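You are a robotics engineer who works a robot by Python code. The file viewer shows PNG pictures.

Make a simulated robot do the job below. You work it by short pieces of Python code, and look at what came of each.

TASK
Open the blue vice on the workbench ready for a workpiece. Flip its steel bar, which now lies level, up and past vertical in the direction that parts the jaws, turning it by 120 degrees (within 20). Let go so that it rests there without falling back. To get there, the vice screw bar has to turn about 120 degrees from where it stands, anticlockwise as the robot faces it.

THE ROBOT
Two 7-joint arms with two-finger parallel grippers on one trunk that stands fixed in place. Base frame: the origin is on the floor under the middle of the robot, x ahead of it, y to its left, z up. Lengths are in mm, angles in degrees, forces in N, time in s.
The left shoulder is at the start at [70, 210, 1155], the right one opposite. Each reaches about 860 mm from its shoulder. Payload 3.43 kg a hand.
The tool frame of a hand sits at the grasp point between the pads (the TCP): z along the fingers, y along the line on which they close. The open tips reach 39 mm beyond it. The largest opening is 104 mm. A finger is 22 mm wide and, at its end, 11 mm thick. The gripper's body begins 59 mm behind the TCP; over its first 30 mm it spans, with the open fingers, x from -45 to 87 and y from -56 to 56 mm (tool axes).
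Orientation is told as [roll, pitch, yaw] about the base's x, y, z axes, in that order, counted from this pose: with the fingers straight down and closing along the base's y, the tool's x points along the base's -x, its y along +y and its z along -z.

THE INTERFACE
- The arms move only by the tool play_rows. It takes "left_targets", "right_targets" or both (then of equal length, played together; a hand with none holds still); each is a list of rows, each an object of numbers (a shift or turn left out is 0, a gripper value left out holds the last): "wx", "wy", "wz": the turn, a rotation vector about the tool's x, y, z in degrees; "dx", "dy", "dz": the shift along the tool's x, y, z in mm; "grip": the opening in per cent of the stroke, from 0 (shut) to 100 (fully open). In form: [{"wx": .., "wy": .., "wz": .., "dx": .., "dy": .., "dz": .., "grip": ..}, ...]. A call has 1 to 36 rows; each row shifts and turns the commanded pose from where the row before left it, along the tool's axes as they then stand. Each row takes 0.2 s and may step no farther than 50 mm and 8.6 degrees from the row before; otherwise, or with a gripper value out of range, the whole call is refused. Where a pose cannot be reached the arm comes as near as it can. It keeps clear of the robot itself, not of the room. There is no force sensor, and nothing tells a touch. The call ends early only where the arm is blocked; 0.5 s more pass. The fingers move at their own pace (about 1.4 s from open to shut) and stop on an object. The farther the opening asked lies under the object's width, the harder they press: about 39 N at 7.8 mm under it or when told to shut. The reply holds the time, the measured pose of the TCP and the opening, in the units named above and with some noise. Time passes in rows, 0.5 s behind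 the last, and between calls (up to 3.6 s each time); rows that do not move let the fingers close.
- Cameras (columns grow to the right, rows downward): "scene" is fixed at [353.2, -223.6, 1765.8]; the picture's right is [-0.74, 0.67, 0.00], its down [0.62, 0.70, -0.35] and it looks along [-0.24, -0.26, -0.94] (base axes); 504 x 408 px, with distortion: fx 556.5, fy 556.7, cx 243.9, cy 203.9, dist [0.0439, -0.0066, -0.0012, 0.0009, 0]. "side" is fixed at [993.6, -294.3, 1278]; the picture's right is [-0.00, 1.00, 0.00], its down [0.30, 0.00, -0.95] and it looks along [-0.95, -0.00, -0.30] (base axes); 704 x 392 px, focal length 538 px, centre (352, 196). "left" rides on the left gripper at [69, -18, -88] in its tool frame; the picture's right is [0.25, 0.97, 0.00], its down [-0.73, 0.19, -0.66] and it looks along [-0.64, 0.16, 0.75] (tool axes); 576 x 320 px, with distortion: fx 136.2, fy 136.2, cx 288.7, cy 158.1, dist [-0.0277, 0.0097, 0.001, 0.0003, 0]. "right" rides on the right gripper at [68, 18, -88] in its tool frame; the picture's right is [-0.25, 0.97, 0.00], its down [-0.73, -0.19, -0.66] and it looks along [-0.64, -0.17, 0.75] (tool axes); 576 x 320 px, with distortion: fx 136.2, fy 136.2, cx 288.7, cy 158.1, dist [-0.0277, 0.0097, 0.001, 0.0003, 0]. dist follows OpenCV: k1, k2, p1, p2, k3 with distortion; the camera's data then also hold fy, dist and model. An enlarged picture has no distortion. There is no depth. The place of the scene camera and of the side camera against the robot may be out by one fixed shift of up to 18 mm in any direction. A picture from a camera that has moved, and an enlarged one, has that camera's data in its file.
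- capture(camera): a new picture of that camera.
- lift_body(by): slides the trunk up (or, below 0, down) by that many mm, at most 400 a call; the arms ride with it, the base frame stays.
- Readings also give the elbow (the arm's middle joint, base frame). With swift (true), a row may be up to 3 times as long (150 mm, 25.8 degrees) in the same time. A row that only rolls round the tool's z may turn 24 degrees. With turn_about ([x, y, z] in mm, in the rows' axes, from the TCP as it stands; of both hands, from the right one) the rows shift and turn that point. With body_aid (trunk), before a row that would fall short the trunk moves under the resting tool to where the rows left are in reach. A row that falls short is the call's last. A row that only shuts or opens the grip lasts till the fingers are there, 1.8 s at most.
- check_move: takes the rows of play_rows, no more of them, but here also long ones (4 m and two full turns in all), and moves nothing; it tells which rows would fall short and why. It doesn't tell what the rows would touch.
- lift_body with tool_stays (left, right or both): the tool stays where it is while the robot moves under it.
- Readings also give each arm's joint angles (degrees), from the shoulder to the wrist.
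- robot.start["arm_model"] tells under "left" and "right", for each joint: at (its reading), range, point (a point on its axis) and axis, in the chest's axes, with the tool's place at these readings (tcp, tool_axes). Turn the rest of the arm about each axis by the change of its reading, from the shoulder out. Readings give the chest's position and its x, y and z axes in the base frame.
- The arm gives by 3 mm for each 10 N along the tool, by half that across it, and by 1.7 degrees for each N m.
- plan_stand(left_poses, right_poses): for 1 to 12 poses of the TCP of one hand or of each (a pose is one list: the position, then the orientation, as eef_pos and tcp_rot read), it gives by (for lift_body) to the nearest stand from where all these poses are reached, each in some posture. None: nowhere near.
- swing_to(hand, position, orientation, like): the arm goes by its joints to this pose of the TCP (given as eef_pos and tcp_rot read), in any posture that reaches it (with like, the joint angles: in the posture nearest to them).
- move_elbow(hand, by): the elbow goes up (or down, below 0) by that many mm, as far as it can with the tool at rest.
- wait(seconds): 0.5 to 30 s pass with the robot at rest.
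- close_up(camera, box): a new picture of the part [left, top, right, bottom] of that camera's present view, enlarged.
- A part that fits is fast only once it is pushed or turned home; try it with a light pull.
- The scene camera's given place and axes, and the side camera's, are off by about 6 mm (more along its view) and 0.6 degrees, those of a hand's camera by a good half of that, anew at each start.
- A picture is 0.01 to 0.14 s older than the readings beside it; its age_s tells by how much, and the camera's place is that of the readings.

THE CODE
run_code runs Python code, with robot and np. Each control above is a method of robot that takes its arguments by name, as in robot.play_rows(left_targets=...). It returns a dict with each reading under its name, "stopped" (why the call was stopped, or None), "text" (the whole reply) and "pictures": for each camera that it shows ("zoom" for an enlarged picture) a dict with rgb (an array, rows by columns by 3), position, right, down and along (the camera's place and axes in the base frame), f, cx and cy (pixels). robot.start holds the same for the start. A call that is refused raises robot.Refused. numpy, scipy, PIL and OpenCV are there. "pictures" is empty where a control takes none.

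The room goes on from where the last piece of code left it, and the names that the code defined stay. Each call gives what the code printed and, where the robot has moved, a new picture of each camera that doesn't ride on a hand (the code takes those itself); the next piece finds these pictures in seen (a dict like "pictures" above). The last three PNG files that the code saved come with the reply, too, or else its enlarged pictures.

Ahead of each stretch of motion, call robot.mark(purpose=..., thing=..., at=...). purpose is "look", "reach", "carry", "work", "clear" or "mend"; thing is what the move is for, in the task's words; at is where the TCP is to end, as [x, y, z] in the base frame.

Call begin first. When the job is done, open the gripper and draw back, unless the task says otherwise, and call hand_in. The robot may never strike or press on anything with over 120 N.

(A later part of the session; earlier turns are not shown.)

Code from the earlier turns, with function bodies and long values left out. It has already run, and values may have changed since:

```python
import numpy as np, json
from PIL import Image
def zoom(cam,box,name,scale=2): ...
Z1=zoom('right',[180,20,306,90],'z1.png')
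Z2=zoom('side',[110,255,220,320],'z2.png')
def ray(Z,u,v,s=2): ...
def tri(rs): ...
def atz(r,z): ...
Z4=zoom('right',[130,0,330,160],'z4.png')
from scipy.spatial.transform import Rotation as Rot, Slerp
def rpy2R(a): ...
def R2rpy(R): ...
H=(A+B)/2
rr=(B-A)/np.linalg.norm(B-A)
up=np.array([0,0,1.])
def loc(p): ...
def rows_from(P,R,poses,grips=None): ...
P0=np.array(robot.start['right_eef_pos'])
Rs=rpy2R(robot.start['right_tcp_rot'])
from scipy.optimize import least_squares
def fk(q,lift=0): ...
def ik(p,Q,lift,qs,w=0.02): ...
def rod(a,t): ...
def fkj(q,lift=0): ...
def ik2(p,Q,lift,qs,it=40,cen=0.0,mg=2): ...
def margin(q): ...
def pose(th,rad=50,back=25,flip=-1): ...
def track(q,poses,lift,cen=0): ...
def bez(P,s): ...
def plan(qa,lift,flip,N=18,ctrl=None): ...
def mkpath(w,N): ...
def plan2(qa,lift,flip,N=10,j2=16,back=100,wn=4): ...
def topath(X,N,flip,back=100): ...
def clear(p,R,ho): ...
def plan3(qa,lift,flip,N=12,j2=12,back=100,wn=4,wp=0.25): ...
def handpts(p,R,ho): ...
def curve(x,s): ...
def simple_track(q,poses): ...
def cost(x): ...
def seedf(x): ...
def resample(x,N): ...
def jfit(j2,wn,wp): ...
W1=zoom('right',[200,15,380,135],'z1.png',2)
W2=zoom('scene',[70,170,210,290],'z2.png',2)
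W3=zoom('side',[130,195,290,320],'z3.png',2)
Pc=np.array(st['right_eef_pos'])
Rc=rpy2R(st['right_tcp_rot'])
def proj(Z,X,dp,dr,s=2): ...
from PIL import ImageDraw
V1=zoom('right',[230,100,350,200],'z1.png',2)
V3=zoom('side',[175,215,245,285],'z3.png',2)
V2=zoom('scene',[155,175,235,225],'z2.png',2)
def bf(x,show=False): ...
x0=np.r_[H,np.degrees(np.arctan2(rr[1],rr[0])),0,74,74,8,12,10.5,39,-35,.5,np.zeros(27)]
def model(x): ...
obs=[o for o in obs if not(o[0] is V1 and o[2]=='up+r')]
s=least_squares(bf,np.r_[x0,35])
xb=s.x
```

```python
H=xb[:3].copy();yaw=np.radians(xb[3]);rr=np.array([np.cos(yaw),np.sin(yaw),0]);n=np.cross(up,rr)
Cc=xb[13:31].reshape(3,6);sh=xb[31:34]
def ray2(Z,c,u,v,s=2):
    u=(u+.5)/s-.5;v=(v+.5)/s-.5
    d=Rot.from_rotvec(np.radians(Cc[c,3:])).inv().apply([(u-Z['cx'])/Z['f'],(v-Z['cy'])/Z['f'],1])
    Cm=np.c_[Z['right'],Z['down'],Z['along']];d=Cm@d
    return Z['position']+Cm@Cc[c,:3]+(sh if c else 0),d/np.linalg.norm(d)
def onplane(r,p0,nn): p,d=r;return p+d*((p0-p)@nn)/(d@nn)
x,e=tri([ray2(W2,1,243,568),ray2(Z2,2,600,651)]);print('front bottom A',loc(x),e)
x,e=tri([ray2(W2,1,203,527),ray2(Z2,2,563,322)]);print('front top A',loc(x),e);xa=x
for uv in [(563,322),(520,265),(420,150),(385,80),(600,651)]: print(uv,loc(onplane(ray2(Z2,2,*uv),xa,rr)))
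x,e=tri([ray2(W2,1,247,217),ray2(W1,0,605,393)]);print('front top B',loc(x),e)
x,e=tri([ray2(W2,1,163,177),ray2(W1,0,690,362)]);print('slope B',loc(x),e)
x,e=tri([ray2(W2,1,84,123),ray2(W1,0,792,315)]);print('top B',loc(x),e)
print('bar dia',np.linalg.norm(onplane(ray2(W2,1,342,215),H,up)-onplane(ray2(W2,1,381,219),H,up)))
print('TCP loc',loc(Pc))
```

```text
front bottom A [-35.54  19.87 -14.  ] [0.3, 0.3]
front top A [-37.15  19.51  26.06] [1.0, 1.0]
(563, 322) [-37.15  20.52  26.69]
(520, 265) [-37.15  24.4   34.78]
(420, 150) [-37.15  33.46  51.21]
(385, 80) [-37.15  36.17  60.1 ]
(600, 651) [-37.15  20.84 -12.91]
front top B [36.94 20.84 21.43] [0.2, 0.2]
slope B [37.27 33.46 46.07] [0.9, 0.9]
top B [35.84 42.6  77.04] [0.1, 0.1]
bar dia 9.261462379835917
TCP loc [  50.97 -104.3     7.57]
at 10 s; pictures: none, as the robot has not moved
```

```python
RAD=54;TH0=xb[4]
pg,Rg=pose(TH0,rad=RAD,back=12)
sl=Slerp([0,1],Rot.from_matrix([Rc,Rg]))
dl=pg-Pc;dn=(dl@n)*n;dt=dl-dn
path=[(Pc+dn*a+dt*b,sl(b).as_matrix()) for a,b in((.12,.25),(.33,.6),(.56,.9),(.76,1),(.91,1),(1,1))]
rows=rows_from(Pc,Rc,path,[24,None,None,None,None,None])
print(robot.check_move(right_targets=rows_from(Pc,Rc,path+[pose(t,rad=RAD,back=12) for t in range(10,121,10)]+[pose(120,rad=RAD,back=110)]))['text'])
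robot.mark(purpose='reach',thing='steel bar of the blue vice',at=[float(v) for v in pg.round()])
st=robot.play_rows(right_targets=rows);print(st['text']);print(pg,R2rpy(Rg),loc(np.array(st['right_eef_pos'])))
U1=zoom('right',[220,40,360,200],'z1.png',2)
U2=zoom('scene',[80,170,180,260],'z2.png',2)
U3=zoom('side',[120,235,220,315],'z3.png',2)
```

```text
every row is in reach
time: 12.0
left_eef_pos: [306.2, -39.2, 1308.7]
left_tcp_rot: [0.2, 0.1, -0.1]
left_opening: 103.9
left_joint angles: [134.9, 4.2, -87.2, 120.1, -68.5, 40.7, -144.9]
left_elbow: [321.9, 207.6, 1609.0]
right_eef_pos: [266.0, -599.1, 925.4]
right_tcp_rot: [90.1, 0.7, -134.7]
right_opening: 25.2
right_joint angles: [-33.0, 13.5, 24.0, 91.3, 28.4, 11.3, 123.5]
right_elbow: [-94.4, -302.3, 1053.3]
right joints allow a turn about the tool's z of: [100.0, -320.0]
trunk travel left (down, up): [-850.0, 90.0]
chest position: [1.3, -2.2, 1355.3]
chest axes: [[1.0, 0.0, -0.0014], [0.0, 1.0, 0.0016], [0.0014, -0.0016, 1.0]]
[ 267.4  -596.86  924.97] [  90.      0.6  -134.68] [ 56.57 -11.42  -0.13]
z1.png {'position': array([ 254. , -487.7,  946.1]), 'right': array([-0.19, -0.19,  0.96]), 'down': array([-0.98, -0.05, -0.2 ]), 'along': array([ 0.09, -0.98, -0.17]), 'f': 267.5, 'cx': 285.3, 'cy': 236.9, 'age_s': 0.045} (320, 576, 3)
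z2.png {'position': array([ 353.2, -223.6, 1765.8]), 'right': array([-0.74,  0.67,  0.  ]), 'down': array([ 0.62,  0.7 , -0.35]), 'along': array([-0.24, -0.26, -0.94]), 'f': 2528.7, 'cx': 768.3, 'cy': 153.6, 'age_s': 0.04} (408, 504, 3)
z3.png {'position': array([ 993.6, -294.3, 1278. ]), 'right': array([-0.,  1.,  0.]), 'down': array([ 0.3 ,  0.  , -0.95]), 'along': array([-0.95, -0.  , -0.3 ]), 'f': 2638.7, 'cx': 1243.8, 'cy': -191.1, 'age_s': 0.034} (392, 704, 3)
at 12 s; pictures: scene, side, z1.png, z2.png, z3.png
```

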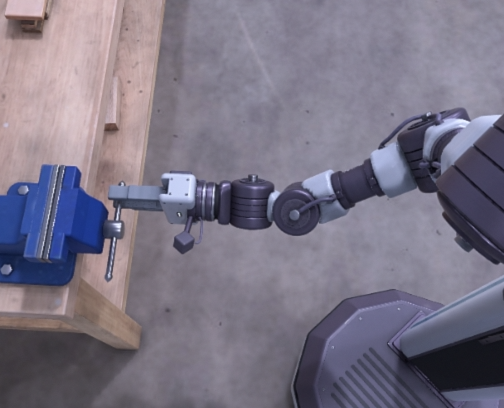

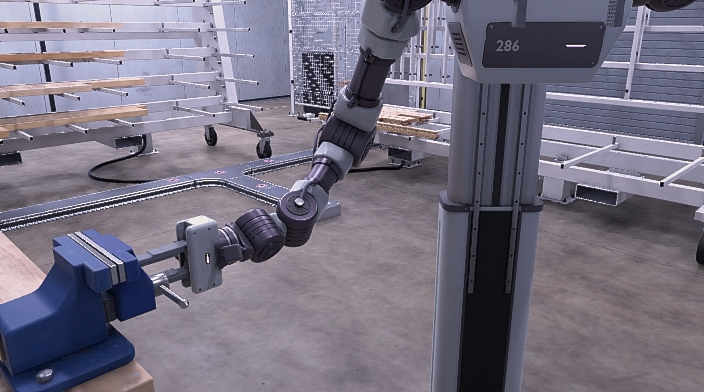

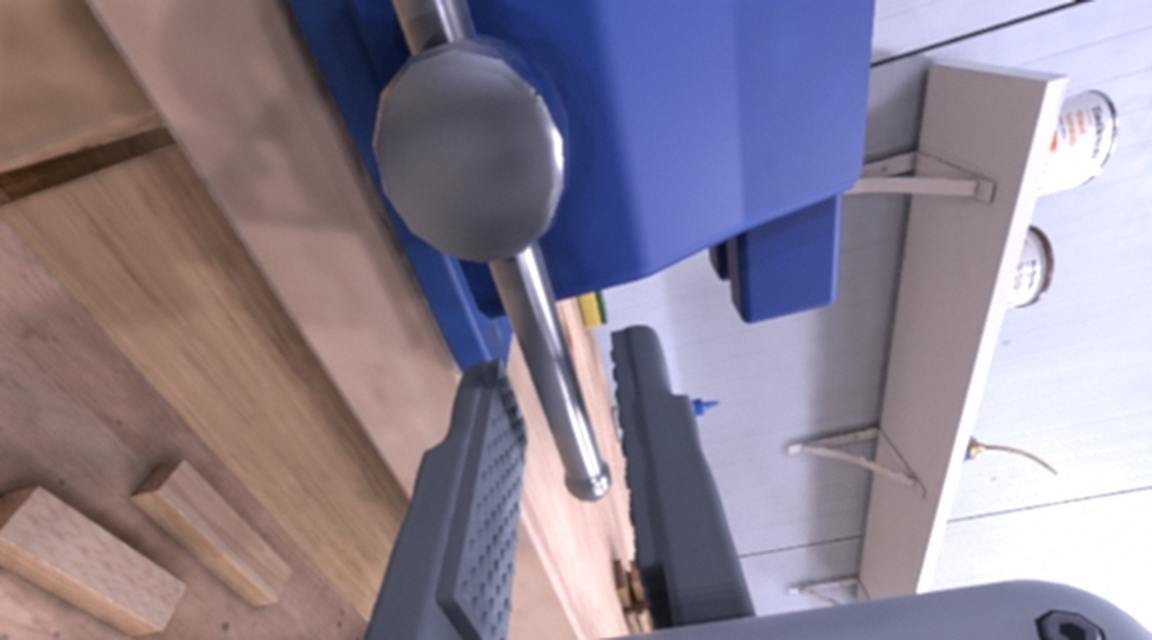

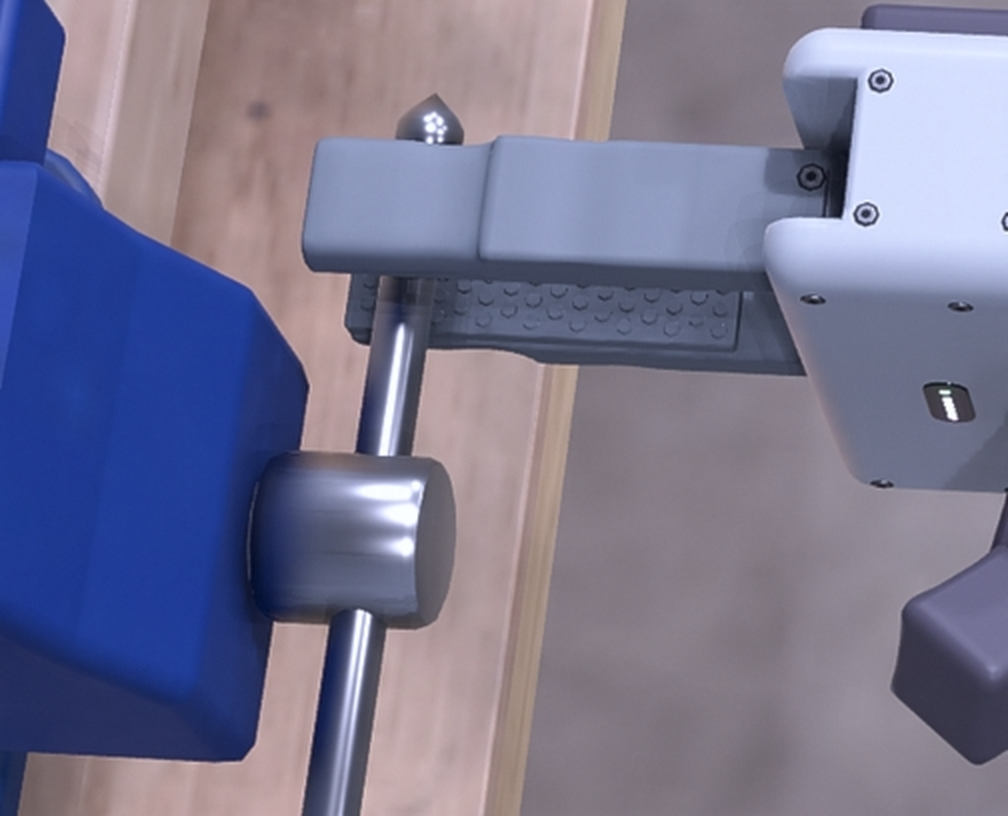

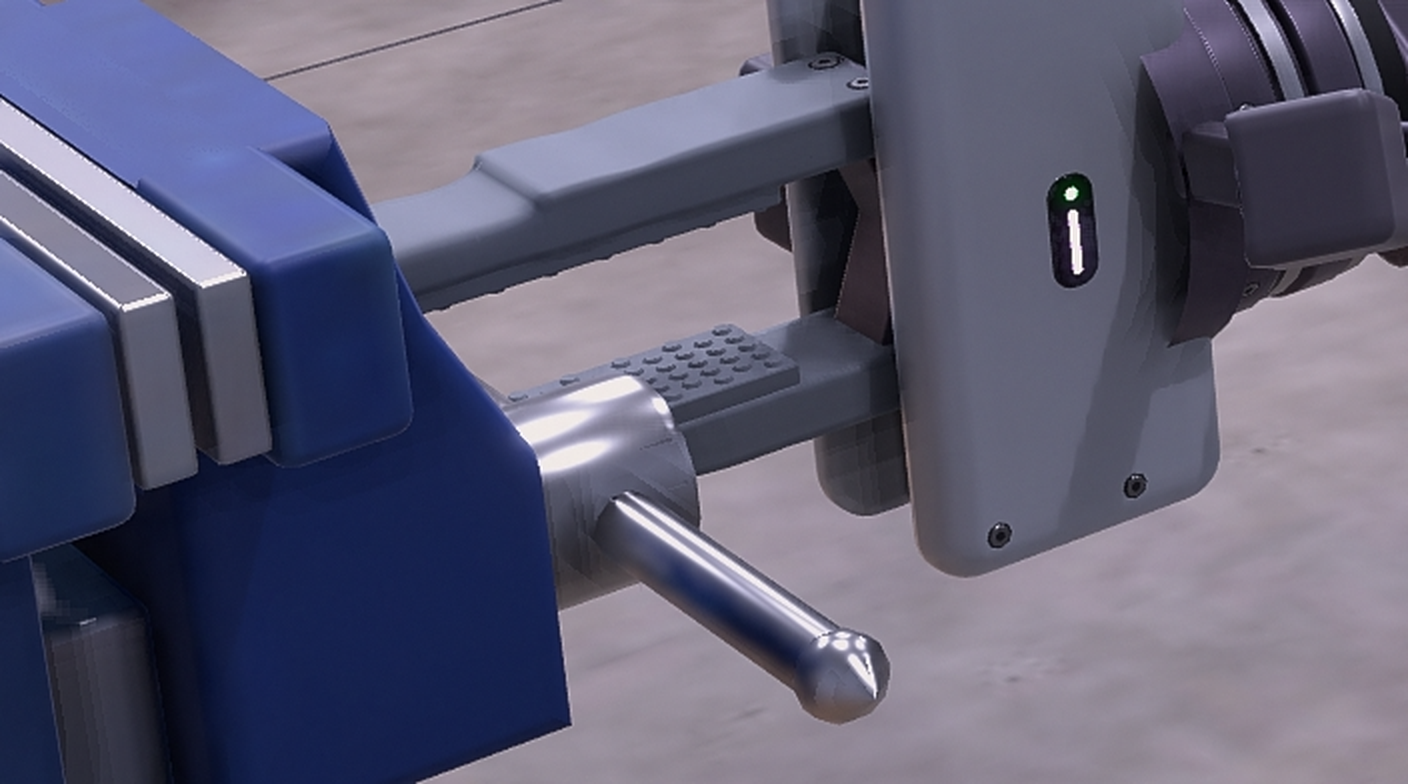

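```python
Pg=np.array(st['right_eef_pos']);Rgm=rpy2R(st['right_tcp_rot'])
for nm,a,b in (('lo+',(499,361),(346,326)),('up+',(611,334),(306,266)),('lo+r',(452,598),(737,347))):
    x,e=tri([ray2(U1,0,*a),ray2(U2,1,*b)]);print(nm,'tool',Rgm.T@(x-Pg),'loc',loc(x),e)
print('lo+r side',loc(tri([ray2(U3,2,799,368),ray2(U2,1,737,347)])[0]))
for nm,uv,nn in (('hub front',(468,153),-11.1),('kB',(587,479),0)):
    print(nm,loc(onplane(ray2(U1,0,*uv),H+nn*n,n)))
x,e=tri([ray2(U1,0,468,153),ray2(W1,0,473,278)]);print('hub front tri',loc(x),e)
x,e=tri([ray2(U1,0,468,153),ray2(U2,1,436,545)]);print('hub front tri scene',loc(x),e)
print(robot.wait.__doc__)
```

```text
lo+ tool [ 13.56 -11.09  24.13] loc [ 42.89  12.74 -11.02] [0.2, 0.2]
up+ tool [13.09 15.79 25.31] loc [43.68 13.87 15.86] [0.2, 0.2]
lo+r tool [ 14.98  -9.48 -45.06] loc [ 41.47 -56.46  -9.51] [1.1, 1.1]
lo+r side [ 43.76 -56.32 -13.33]
hub front [ -2.12 -11.1    3.57]
kB [73.2  -0.    2.35]
hub front tri [ 4.93 43.24 -8.14] [0.2, 0.2]
hub front tri scene [ -1.9  -12.24   3.92] [0.4, 0.4]
None
at 12 s; pictures: none, as the robot has not moved
```

```python
print(loc(atz(ray2(U2,1,436,545),H[2])),loc(atz(ray2(U2,1,346,326),H[2]-13.6)),loc(atz(ray2(U2,1,737,347),H[2]-13.6)))
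robot.mark(purpose='reach',thing='steel bar of the blue vice',at=[float(v) for v in (pg+2*n).round()])
st=robot.play_rows(right_targets=[dict(dz=1,grip=0),dict(dz=1),dict(grip=0)]);print(st['text']);print(loc(np.array(st['right_eef_pos'])))
U1=zoom('right',[220,40,360,200],'z1.png',2)
U2=zoom('scene',[80,170,180,260],'z2.png',2)
```

```text
[ -0.25 -11.28   0.  ] [ 43.99  13.38 -13.6 ] [ 43.7  -56.47 -13.6 ]
time: 12.8
left_eef_pos: [306.4, -39.2, 1308.7]
left_tcp_rot: [0.2, 0.1, 0.0]
left_opening: 103.9
left_joint angles: [134.9, 4.2, -87.2, 120.1, -68.5, 40.7, -144.9]
left_elbow: [321.8, 207.4, 1606.0]
right_eef_pos: [268.8, -599.0, 927.0]
right_tcp_rot: [90.0, 0.8, -134.7]
right_opening: 10.2
right_joint angles: [-32.7, 13.6, 24.0, 91.2, 28.3, 11.1, 123.5]
right_elbow: [-91.1, -305.6, 1051.6]
right joints allow a turn about the tool's z of: [100.0, -320.0]
trunk travel left (down, up): [-850.0, 90.0]
chest position: [1.4, -2.1, 1355.4]
chest axes: [[1.0, 0.0, -0.0015], [0.0, 1.0, 0.0015], [0.0015, -0.0015, 1.0]]
[54.53 -9.5   1.47]
z1.png {'position': array([ 254.4, -488.9,  946.4]), 'right': array([-0.19, -0.19,  0.96]), 'down': array([-0.98, -0.05, -0.2 ]), 'along': array([ 0.09, -0.98, -0.17]), 'f': 267.5, 'cx': 285.3, 'cy': 236.9, 'age_s': 0.027} (320, 576, 3)
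z2.png {'position': array([ 353.2, -223.6, 1765.8]), 'right': array([-0.74,  0.67,  0.  ]), 'down': array([ 0.62,  0.7 , -0.35]), 'along': array([-0.24, -0.26, -0.94]), 'f': 2528.7, 'cx': 768.3, 'cy': 153.6, 'age_s': 0.055} (408, 504, 3)
at 13 s; pictures: scene, side, z1.png, z2.png
```

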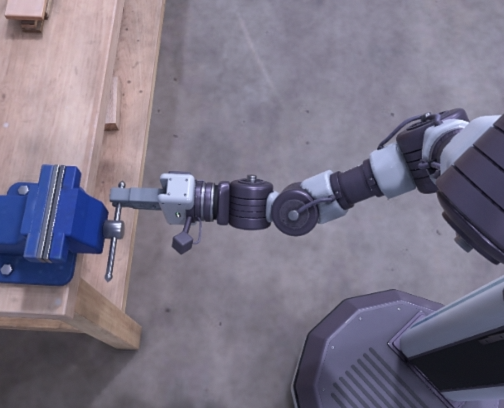

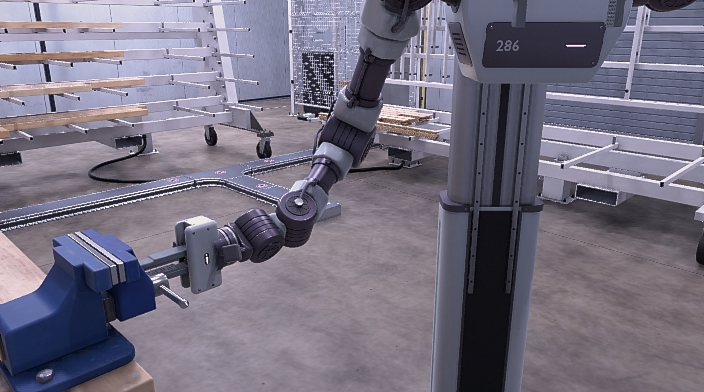

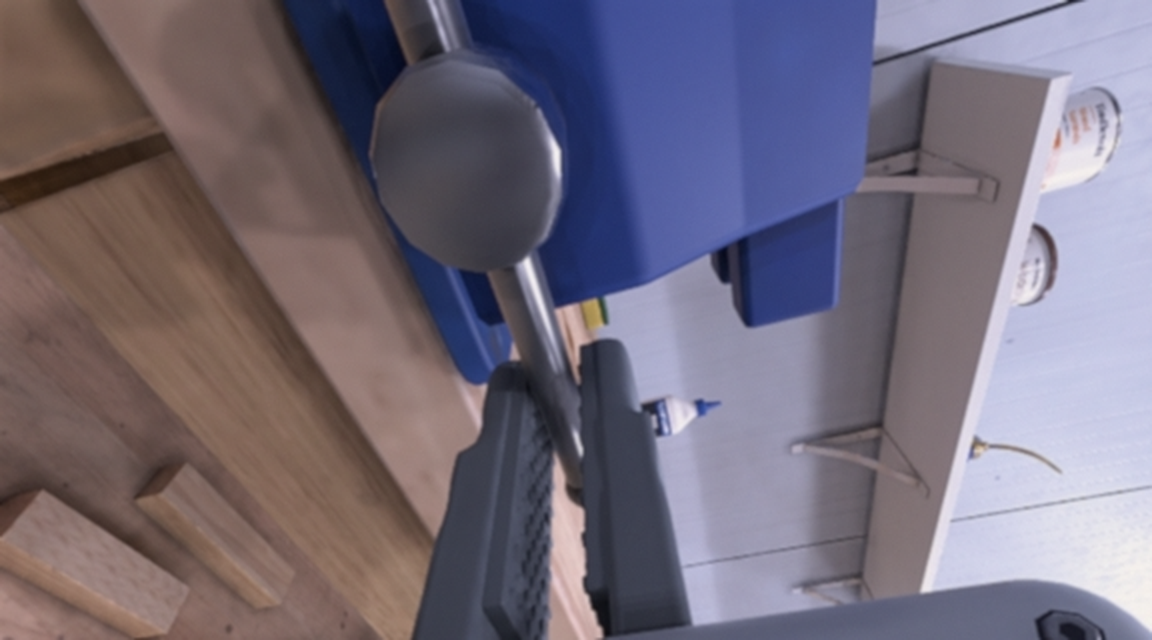

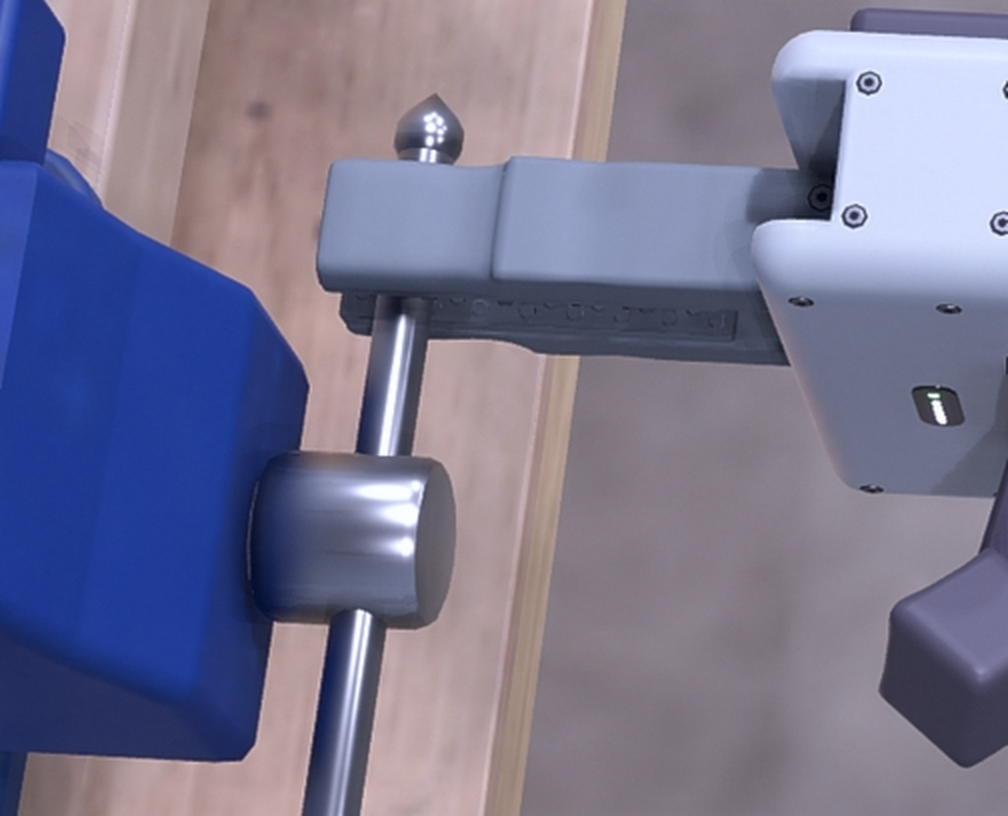

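```python
print(loc(atz(ray2(U2,1,341,312),H[2]-6.1)),loc(atz(ray2(U2,1,736,337),H[2]-6.1)))
steps=np.array([2,4,6]+[7]*14+[5.5,3,1.5]);print(steps.sum())
rows=[dict(wz=-float(a),dz=-float(a)/120*1.5) for a in steps]
pe,Re=pose(TH0+120,rad=54.5,back=11.5)
robot.mark(purpose='work',thing='steel bar of the blue vice',at=[float(v) for v in pe.round()])
st=robot.play_rows(right_targets=rows,turn_about=[54.5,0.3,10]);print(st['text'])
Pe=np.array(st['right_eef_pos']);Rem=rpy2R(st['right_tcp_rot'])
print(loc(Pe),loc(pe),np.degrees(np.arctan2(-Rem[:,0]@up,-Rem[:,0]@rr)))
T1=zoom('right',[220,40,360,200],'z1.png',2)
T2=zoom('scene',[20,160,180,290],'z2.png',2)
T3=zoom('side',[40,200,260,360],'z3.png',2)
```

```text
[43.83 12.6  -6.1 ] [ 42.82 -57.5   -6.1 ]
120.0
time: 17.1
left_eef_pos: [306.9, -39.8, 1308.3]
left_tcp_rot: [0.2, 0.1, 0.0]
left_opening: 103.9
left_joint angles: [134.9, 4.4, -87.1, 120.2, -68.5, 40.8, -144.8]
left_elbow: [318.0, 206.3, 1607.5]
right_eef_pos: [324.4, -542.2, 973.9]
right_tcp_rot: [-89.8, -60.7, 44.9]
right_opening: 9.9
right_joint angles: [-32.4, 23.8, 1.4, 104.9, 52.0, -5.6, -1.8]
right_elbow: [-80.5, -352.3, 1065.3]
right joints allow a turn about the tool's z of: [190.0, -180.0]
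trunk travel left (down, up): [-850.0, 90.0]
chest position: [3.1, -3.8, 1354.1]
chest axes: [[1.0, -0.0001, -0.0017], [0.0001, 1.0, 0.0025], [0.0017, -0.0025, 1.0]]
[-24.95  -9.91  48.37] [-26.75 -11.5   47.48] 119.2993562832961
z1.png {'position': array([ 250.1, -491.4,  905.1]), 'right': array([ 0.68,  0.68, -0.25]), 'down': array([-0.33,  0.6 ,  0.73]), 'along': array([ 0.65, -0.42,  0.63]), 'f': 267.5, 'cx': 285.3, 'cy': 236.9, 'age_s': 0.032} (320, 576, 3)
z2.png {'position': array([ 353.2, -223.6, 1765.8]), 'right': array([-0.74,  0.67,  0.  ]), 'down': array([ 0.62,  0.7 , -0.35]), 'along': array([-0.24, -0.26, -0.94]), 'f': 1749.9, 'cx': 702.2, 'cy': 137.8, 'age_s': 0.027} (408, 504, 3)
z3.png {'position': array([ 993.6, -294.3, 1278. ]), 'right': array([-0.,  1.,  0.]), 'down': array([ 0.3 ,  0.  , -0.95]), 'along': array([-0.95, -0.  , -0.3 ]), 'f': 1319.3, 'cx': 846.9, 'cy': -9.8, 'age_s': 0.054} (392, 704, 3)
at 17 s; pictures: scene, side, z1.png, z2.png, z3.png
```

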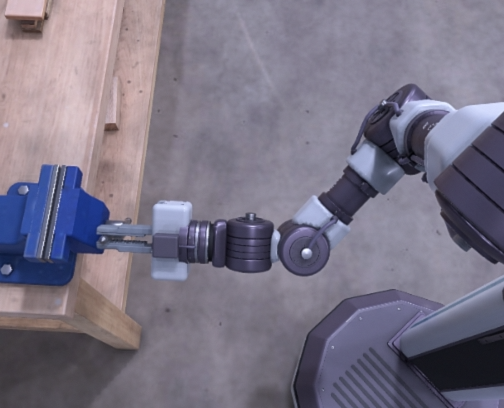

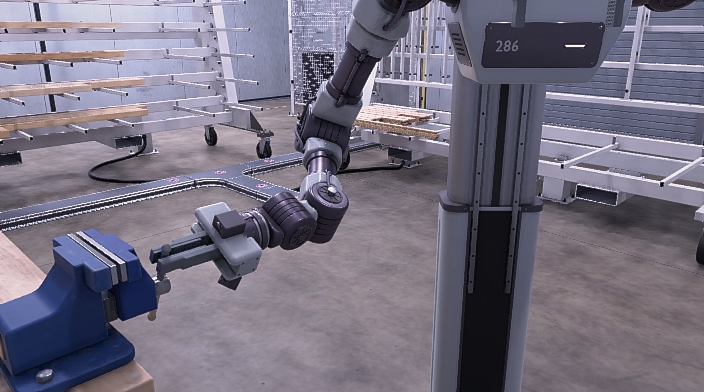

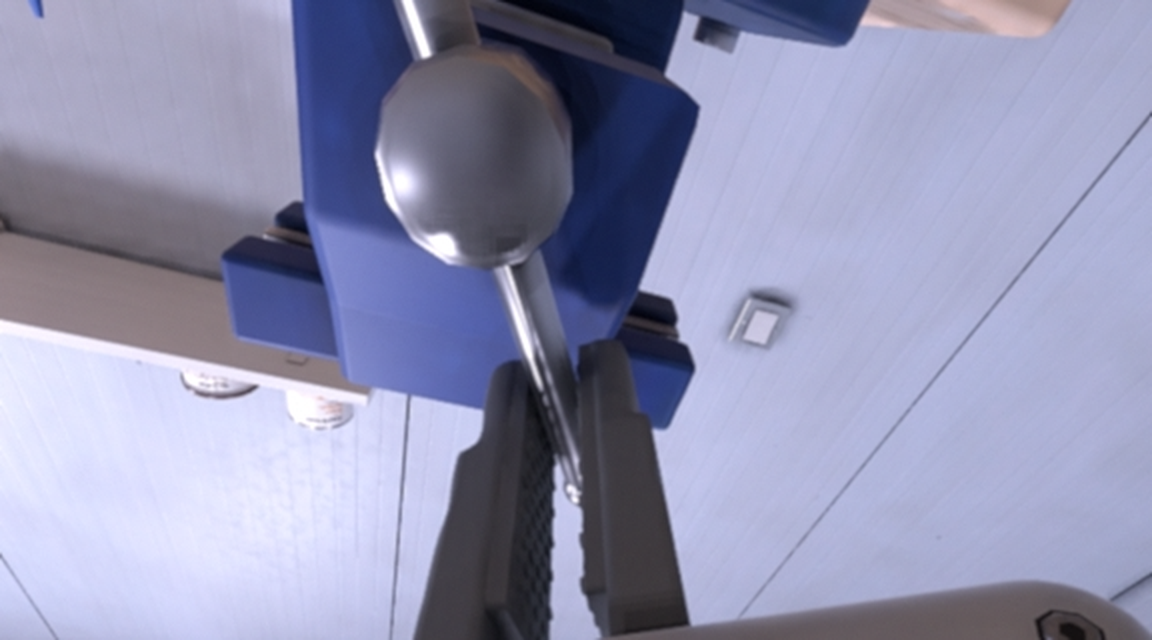

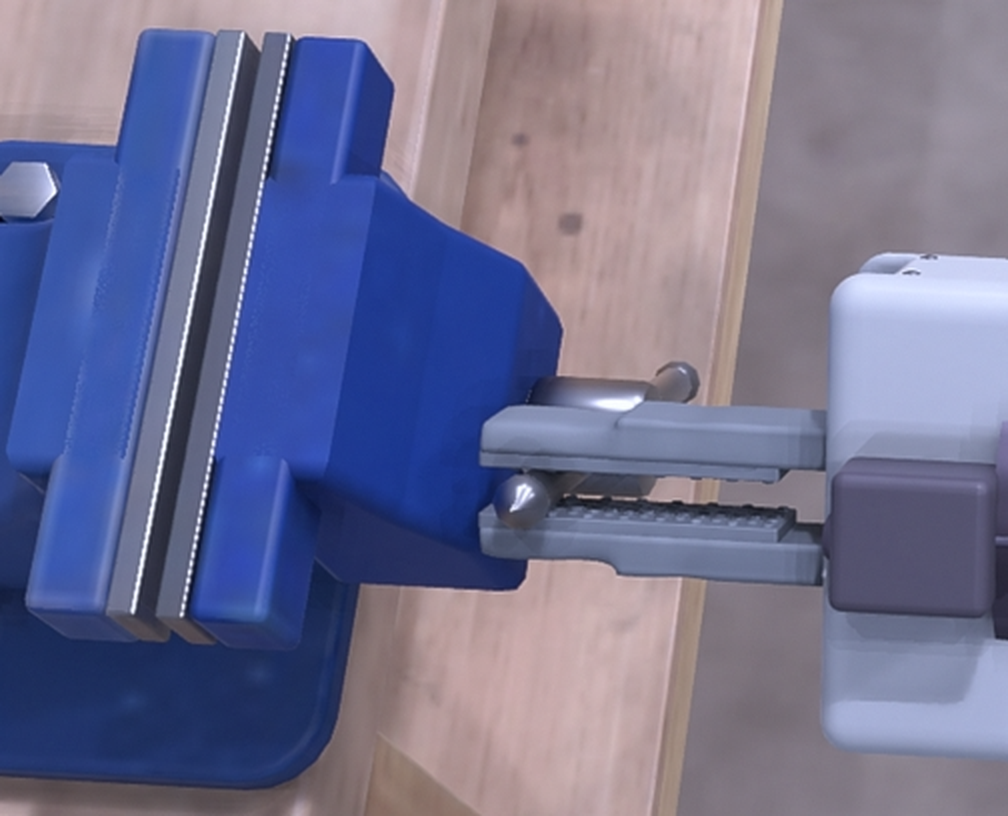

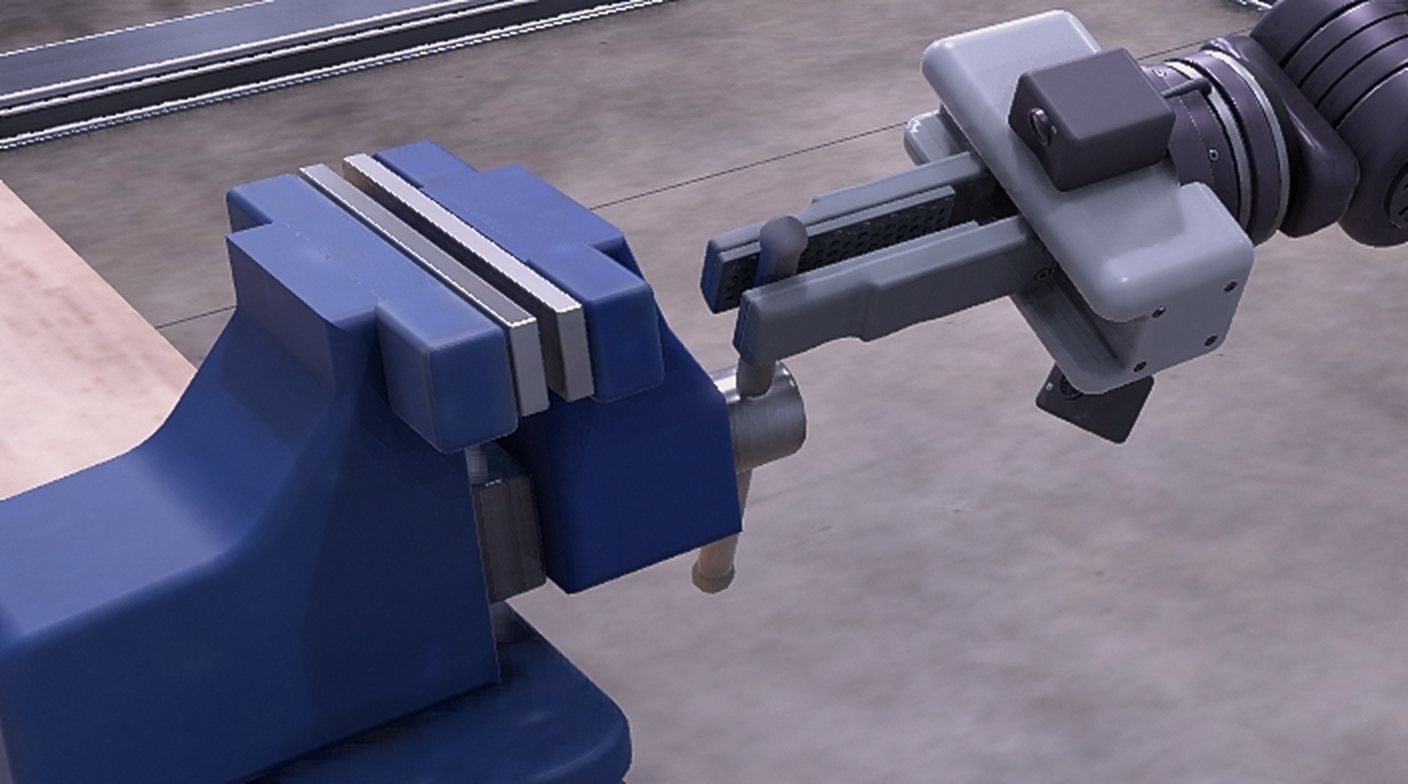

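```python
rows=[dict(grip=28)]+[dict(dz=-d) for d in (6,14,22,24,20,10,4)]
rows[4]['grip']=100
print(robot.check_move(right_targets=rows)['text'])
robot.mark(purpose='clear',thing='steel bar of the blue vice',at=[float(v) for v in (Pe-100*n).round()])
st=robot.play_rows(right_targets=rows);print(st['text'])
T1=zoom('right',[180,0,400,160],'z1.png',2)
T2=zoom('scene',[20,160,180,290],'z2.png',2)
T3=zoom('side',[40,200,260,360],'z3.png',2)
```

```text
every row is in reach
time: 19.5
left_eef_pos: [306.9, -38.6, 1308.8]
left_tcp_rot: [0.2, 0.1, 0.0]
left_opening: 103.9
left_joint angles: [134.8, 4.1, -87.3, 120.0, -68.5, 40.7, -144.9]
left_elbow: [320.6, 207.3, 1610.0]
right_eef_pos: [253.0, -469.6, 974.3]
right_tcp_rot: [-90.2, -60.7, 45.2]
right_opening: 104.1
right_joint angles: [-42.5, 16.2, -4.4, 113.7, 58.3, 3.3, -7.2]
right_elbow: [-138.2, -303.5, 1083.7]
right joints allow a turn about the tool's z of: [180.0, -170.0]
trunk travel left (down, up): [-850.0, 90.0]
chest position: [0.7, -1.8, 1355.9]
chest axes: [[1.0, 0.0, -0.0014], [0.0, 1.0, 0.0012], [0.0014, -0.0012, 1.0]]
z1.png {'position': array([ 178.5, -420.9,  905.7]), 'right': array([ 0.68,  0.68, -0.25]), 'down': array([-0.33,  0.6 ,  0.73]), 'along': array([ 0.65, -0.42,  0.64]), 'f': 266.2, 'cx': 285.4, 'cy': 316.3, 'age_s': 0.026} (320, 576, 3)
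z2.png {'position': array([ 353.2, -223.6, 1765.8]), 'right': array([-0.74,  0.67,  0.  ]), 'down': array([ 0.62,  0.7 , -0.35]), 'along': array([-0.24, -0.26, -0.94]), 'f': 1749.9, 'cx': 702.2, 'cy': 137.8, 'age_s': 0.054} (408, 504, 3)
z3.png {'position': array([ 993.6, -294.3, 1278. ]), 'right': array([-0.,  1.,  0.]), 'down': array([ 0.3 ,  0.  , -0.95]), 'along': array([-0.95, -0.  , -0.3 ]), 'f': 1319.3, 'cx': 846.9, 'cy': -9.8, 'age_s': 0.048} (392, 704, 3)
at 20 s; pictures: scene, side, z1.png, z2.png, z3.png
```

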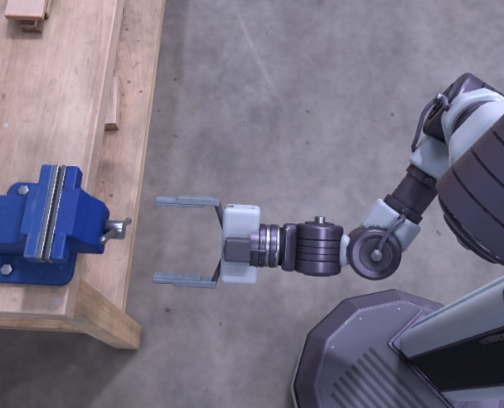

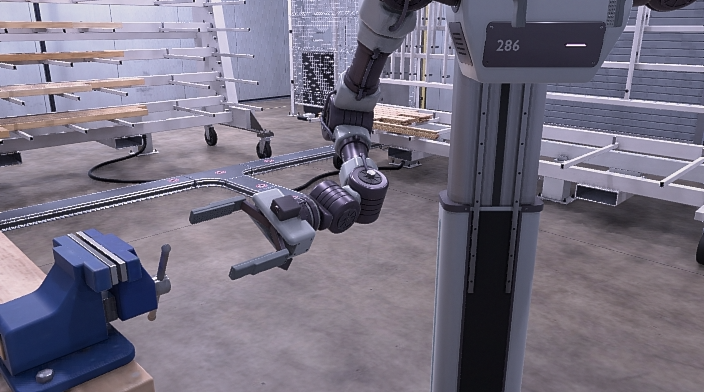

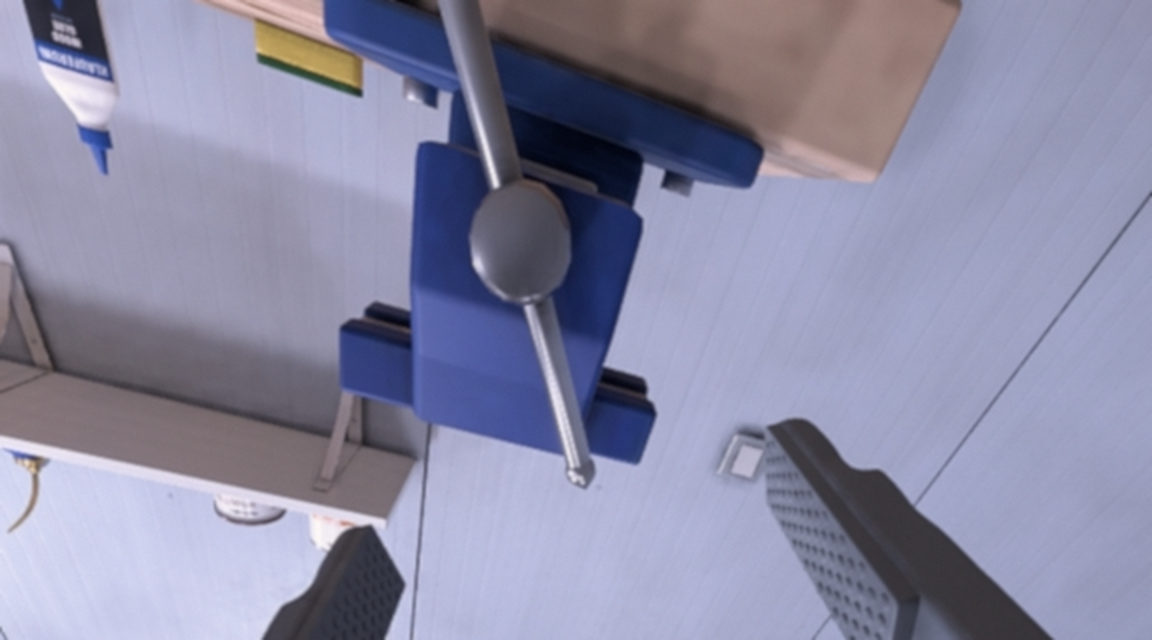

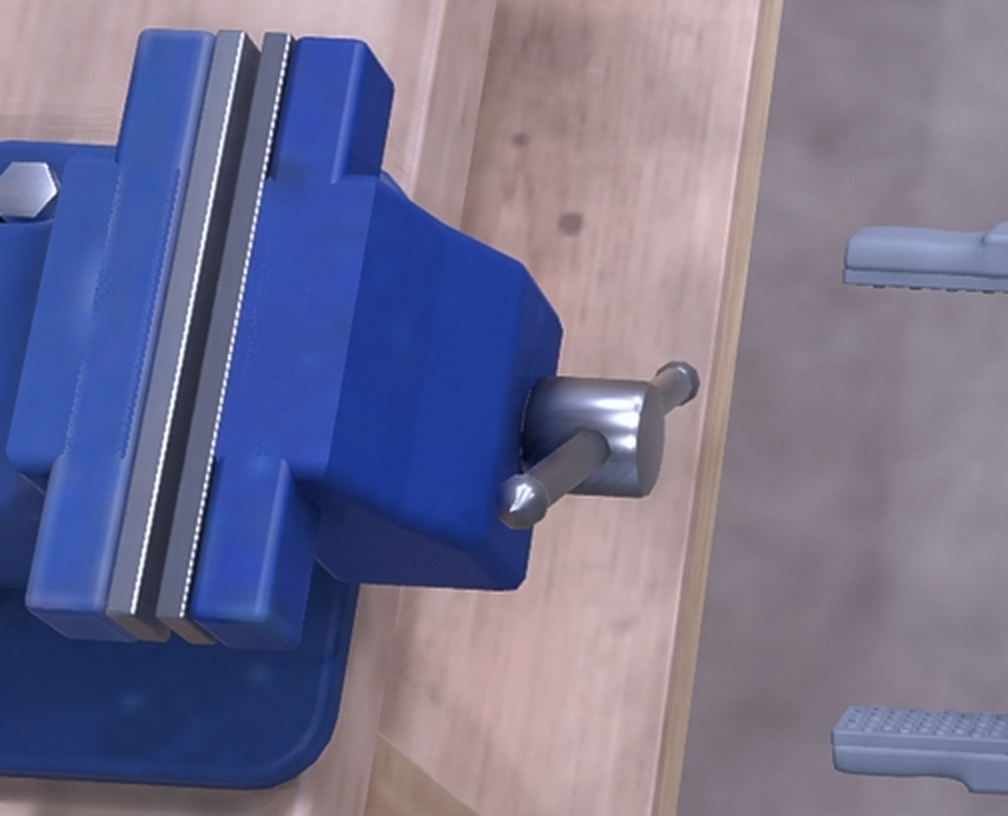

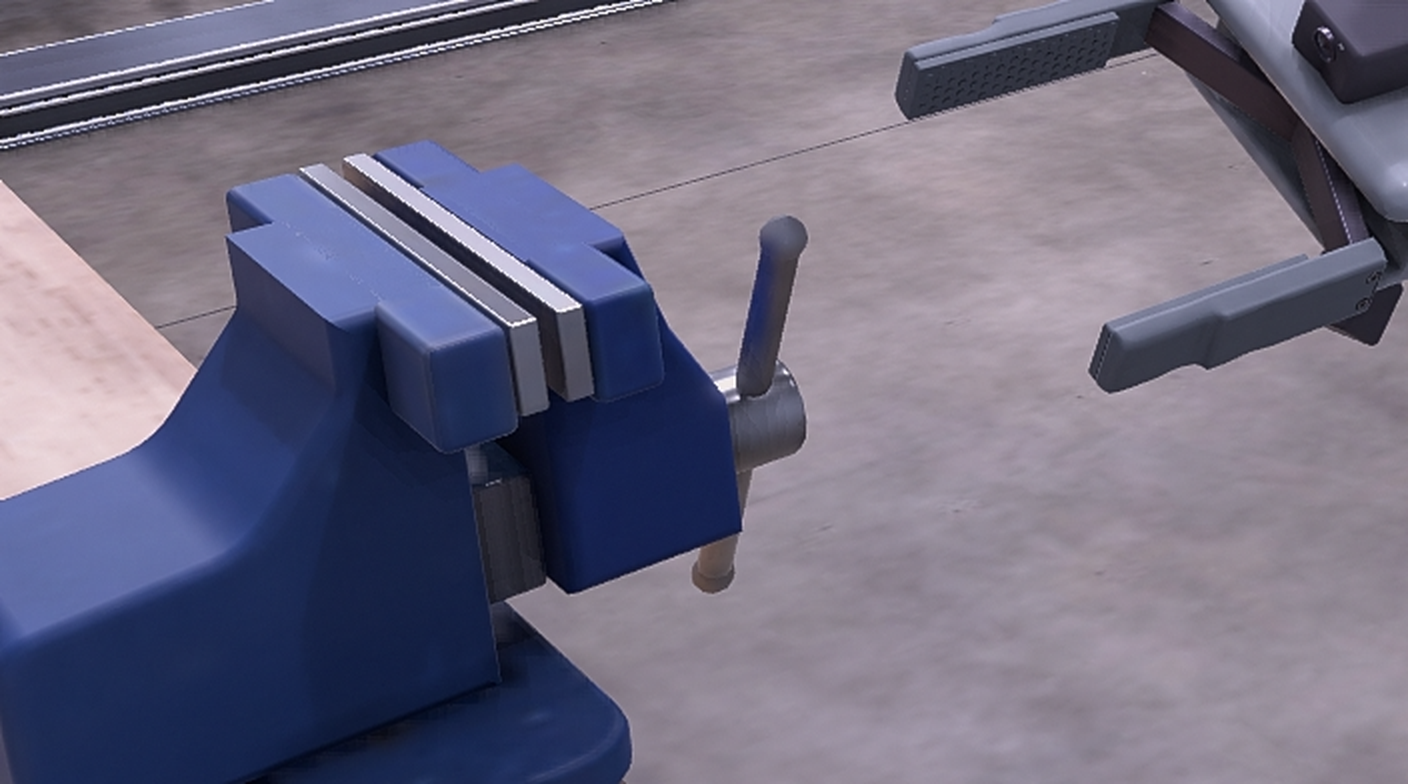

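```python
b,e1=tri([ray2(T2,1,521,501),ray2(T3,2,784,237)]);a,e2=tri([ray2(T2,1,678,383),ray2(T3,2,713,575)])
d=loc(b)-loc(a);print(loc(b),e1,loc(a),e2,'turned by',np.degrees(np.arctan2(d[2],d[0]))-TH0)
print('front bottom corner before n=19.87, now',loc(tri([ray2(T2,1,521,588),ray2(T3,2,741,530)])[0]))
T4=robot.close_up(camera='side',box=[40,200,260,360])['pictures']['zoom']
print(np.abs(T4['rgb'].astype(int)-T3['rgb'])[100:300,340:410].mean())
```

```text
[-37.4   -1.84  66.9 ] [0.1, 0.1] [ 37.25  -2.6  -65.18] [0.0, 0.0] turned by 120.07412491658147
front bottom corner before n=19.87, now [-35.55  17.87 -13.6 ]
0.7947619047619048
at 20 s; pictures: 062_zoom.png
```

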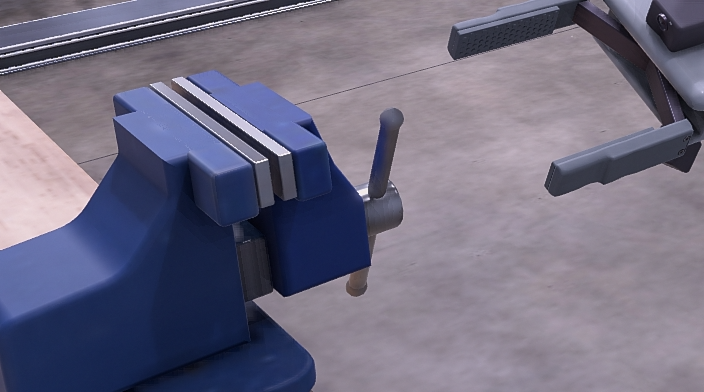

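Request:
hand_in()

```text
Handed in.
```

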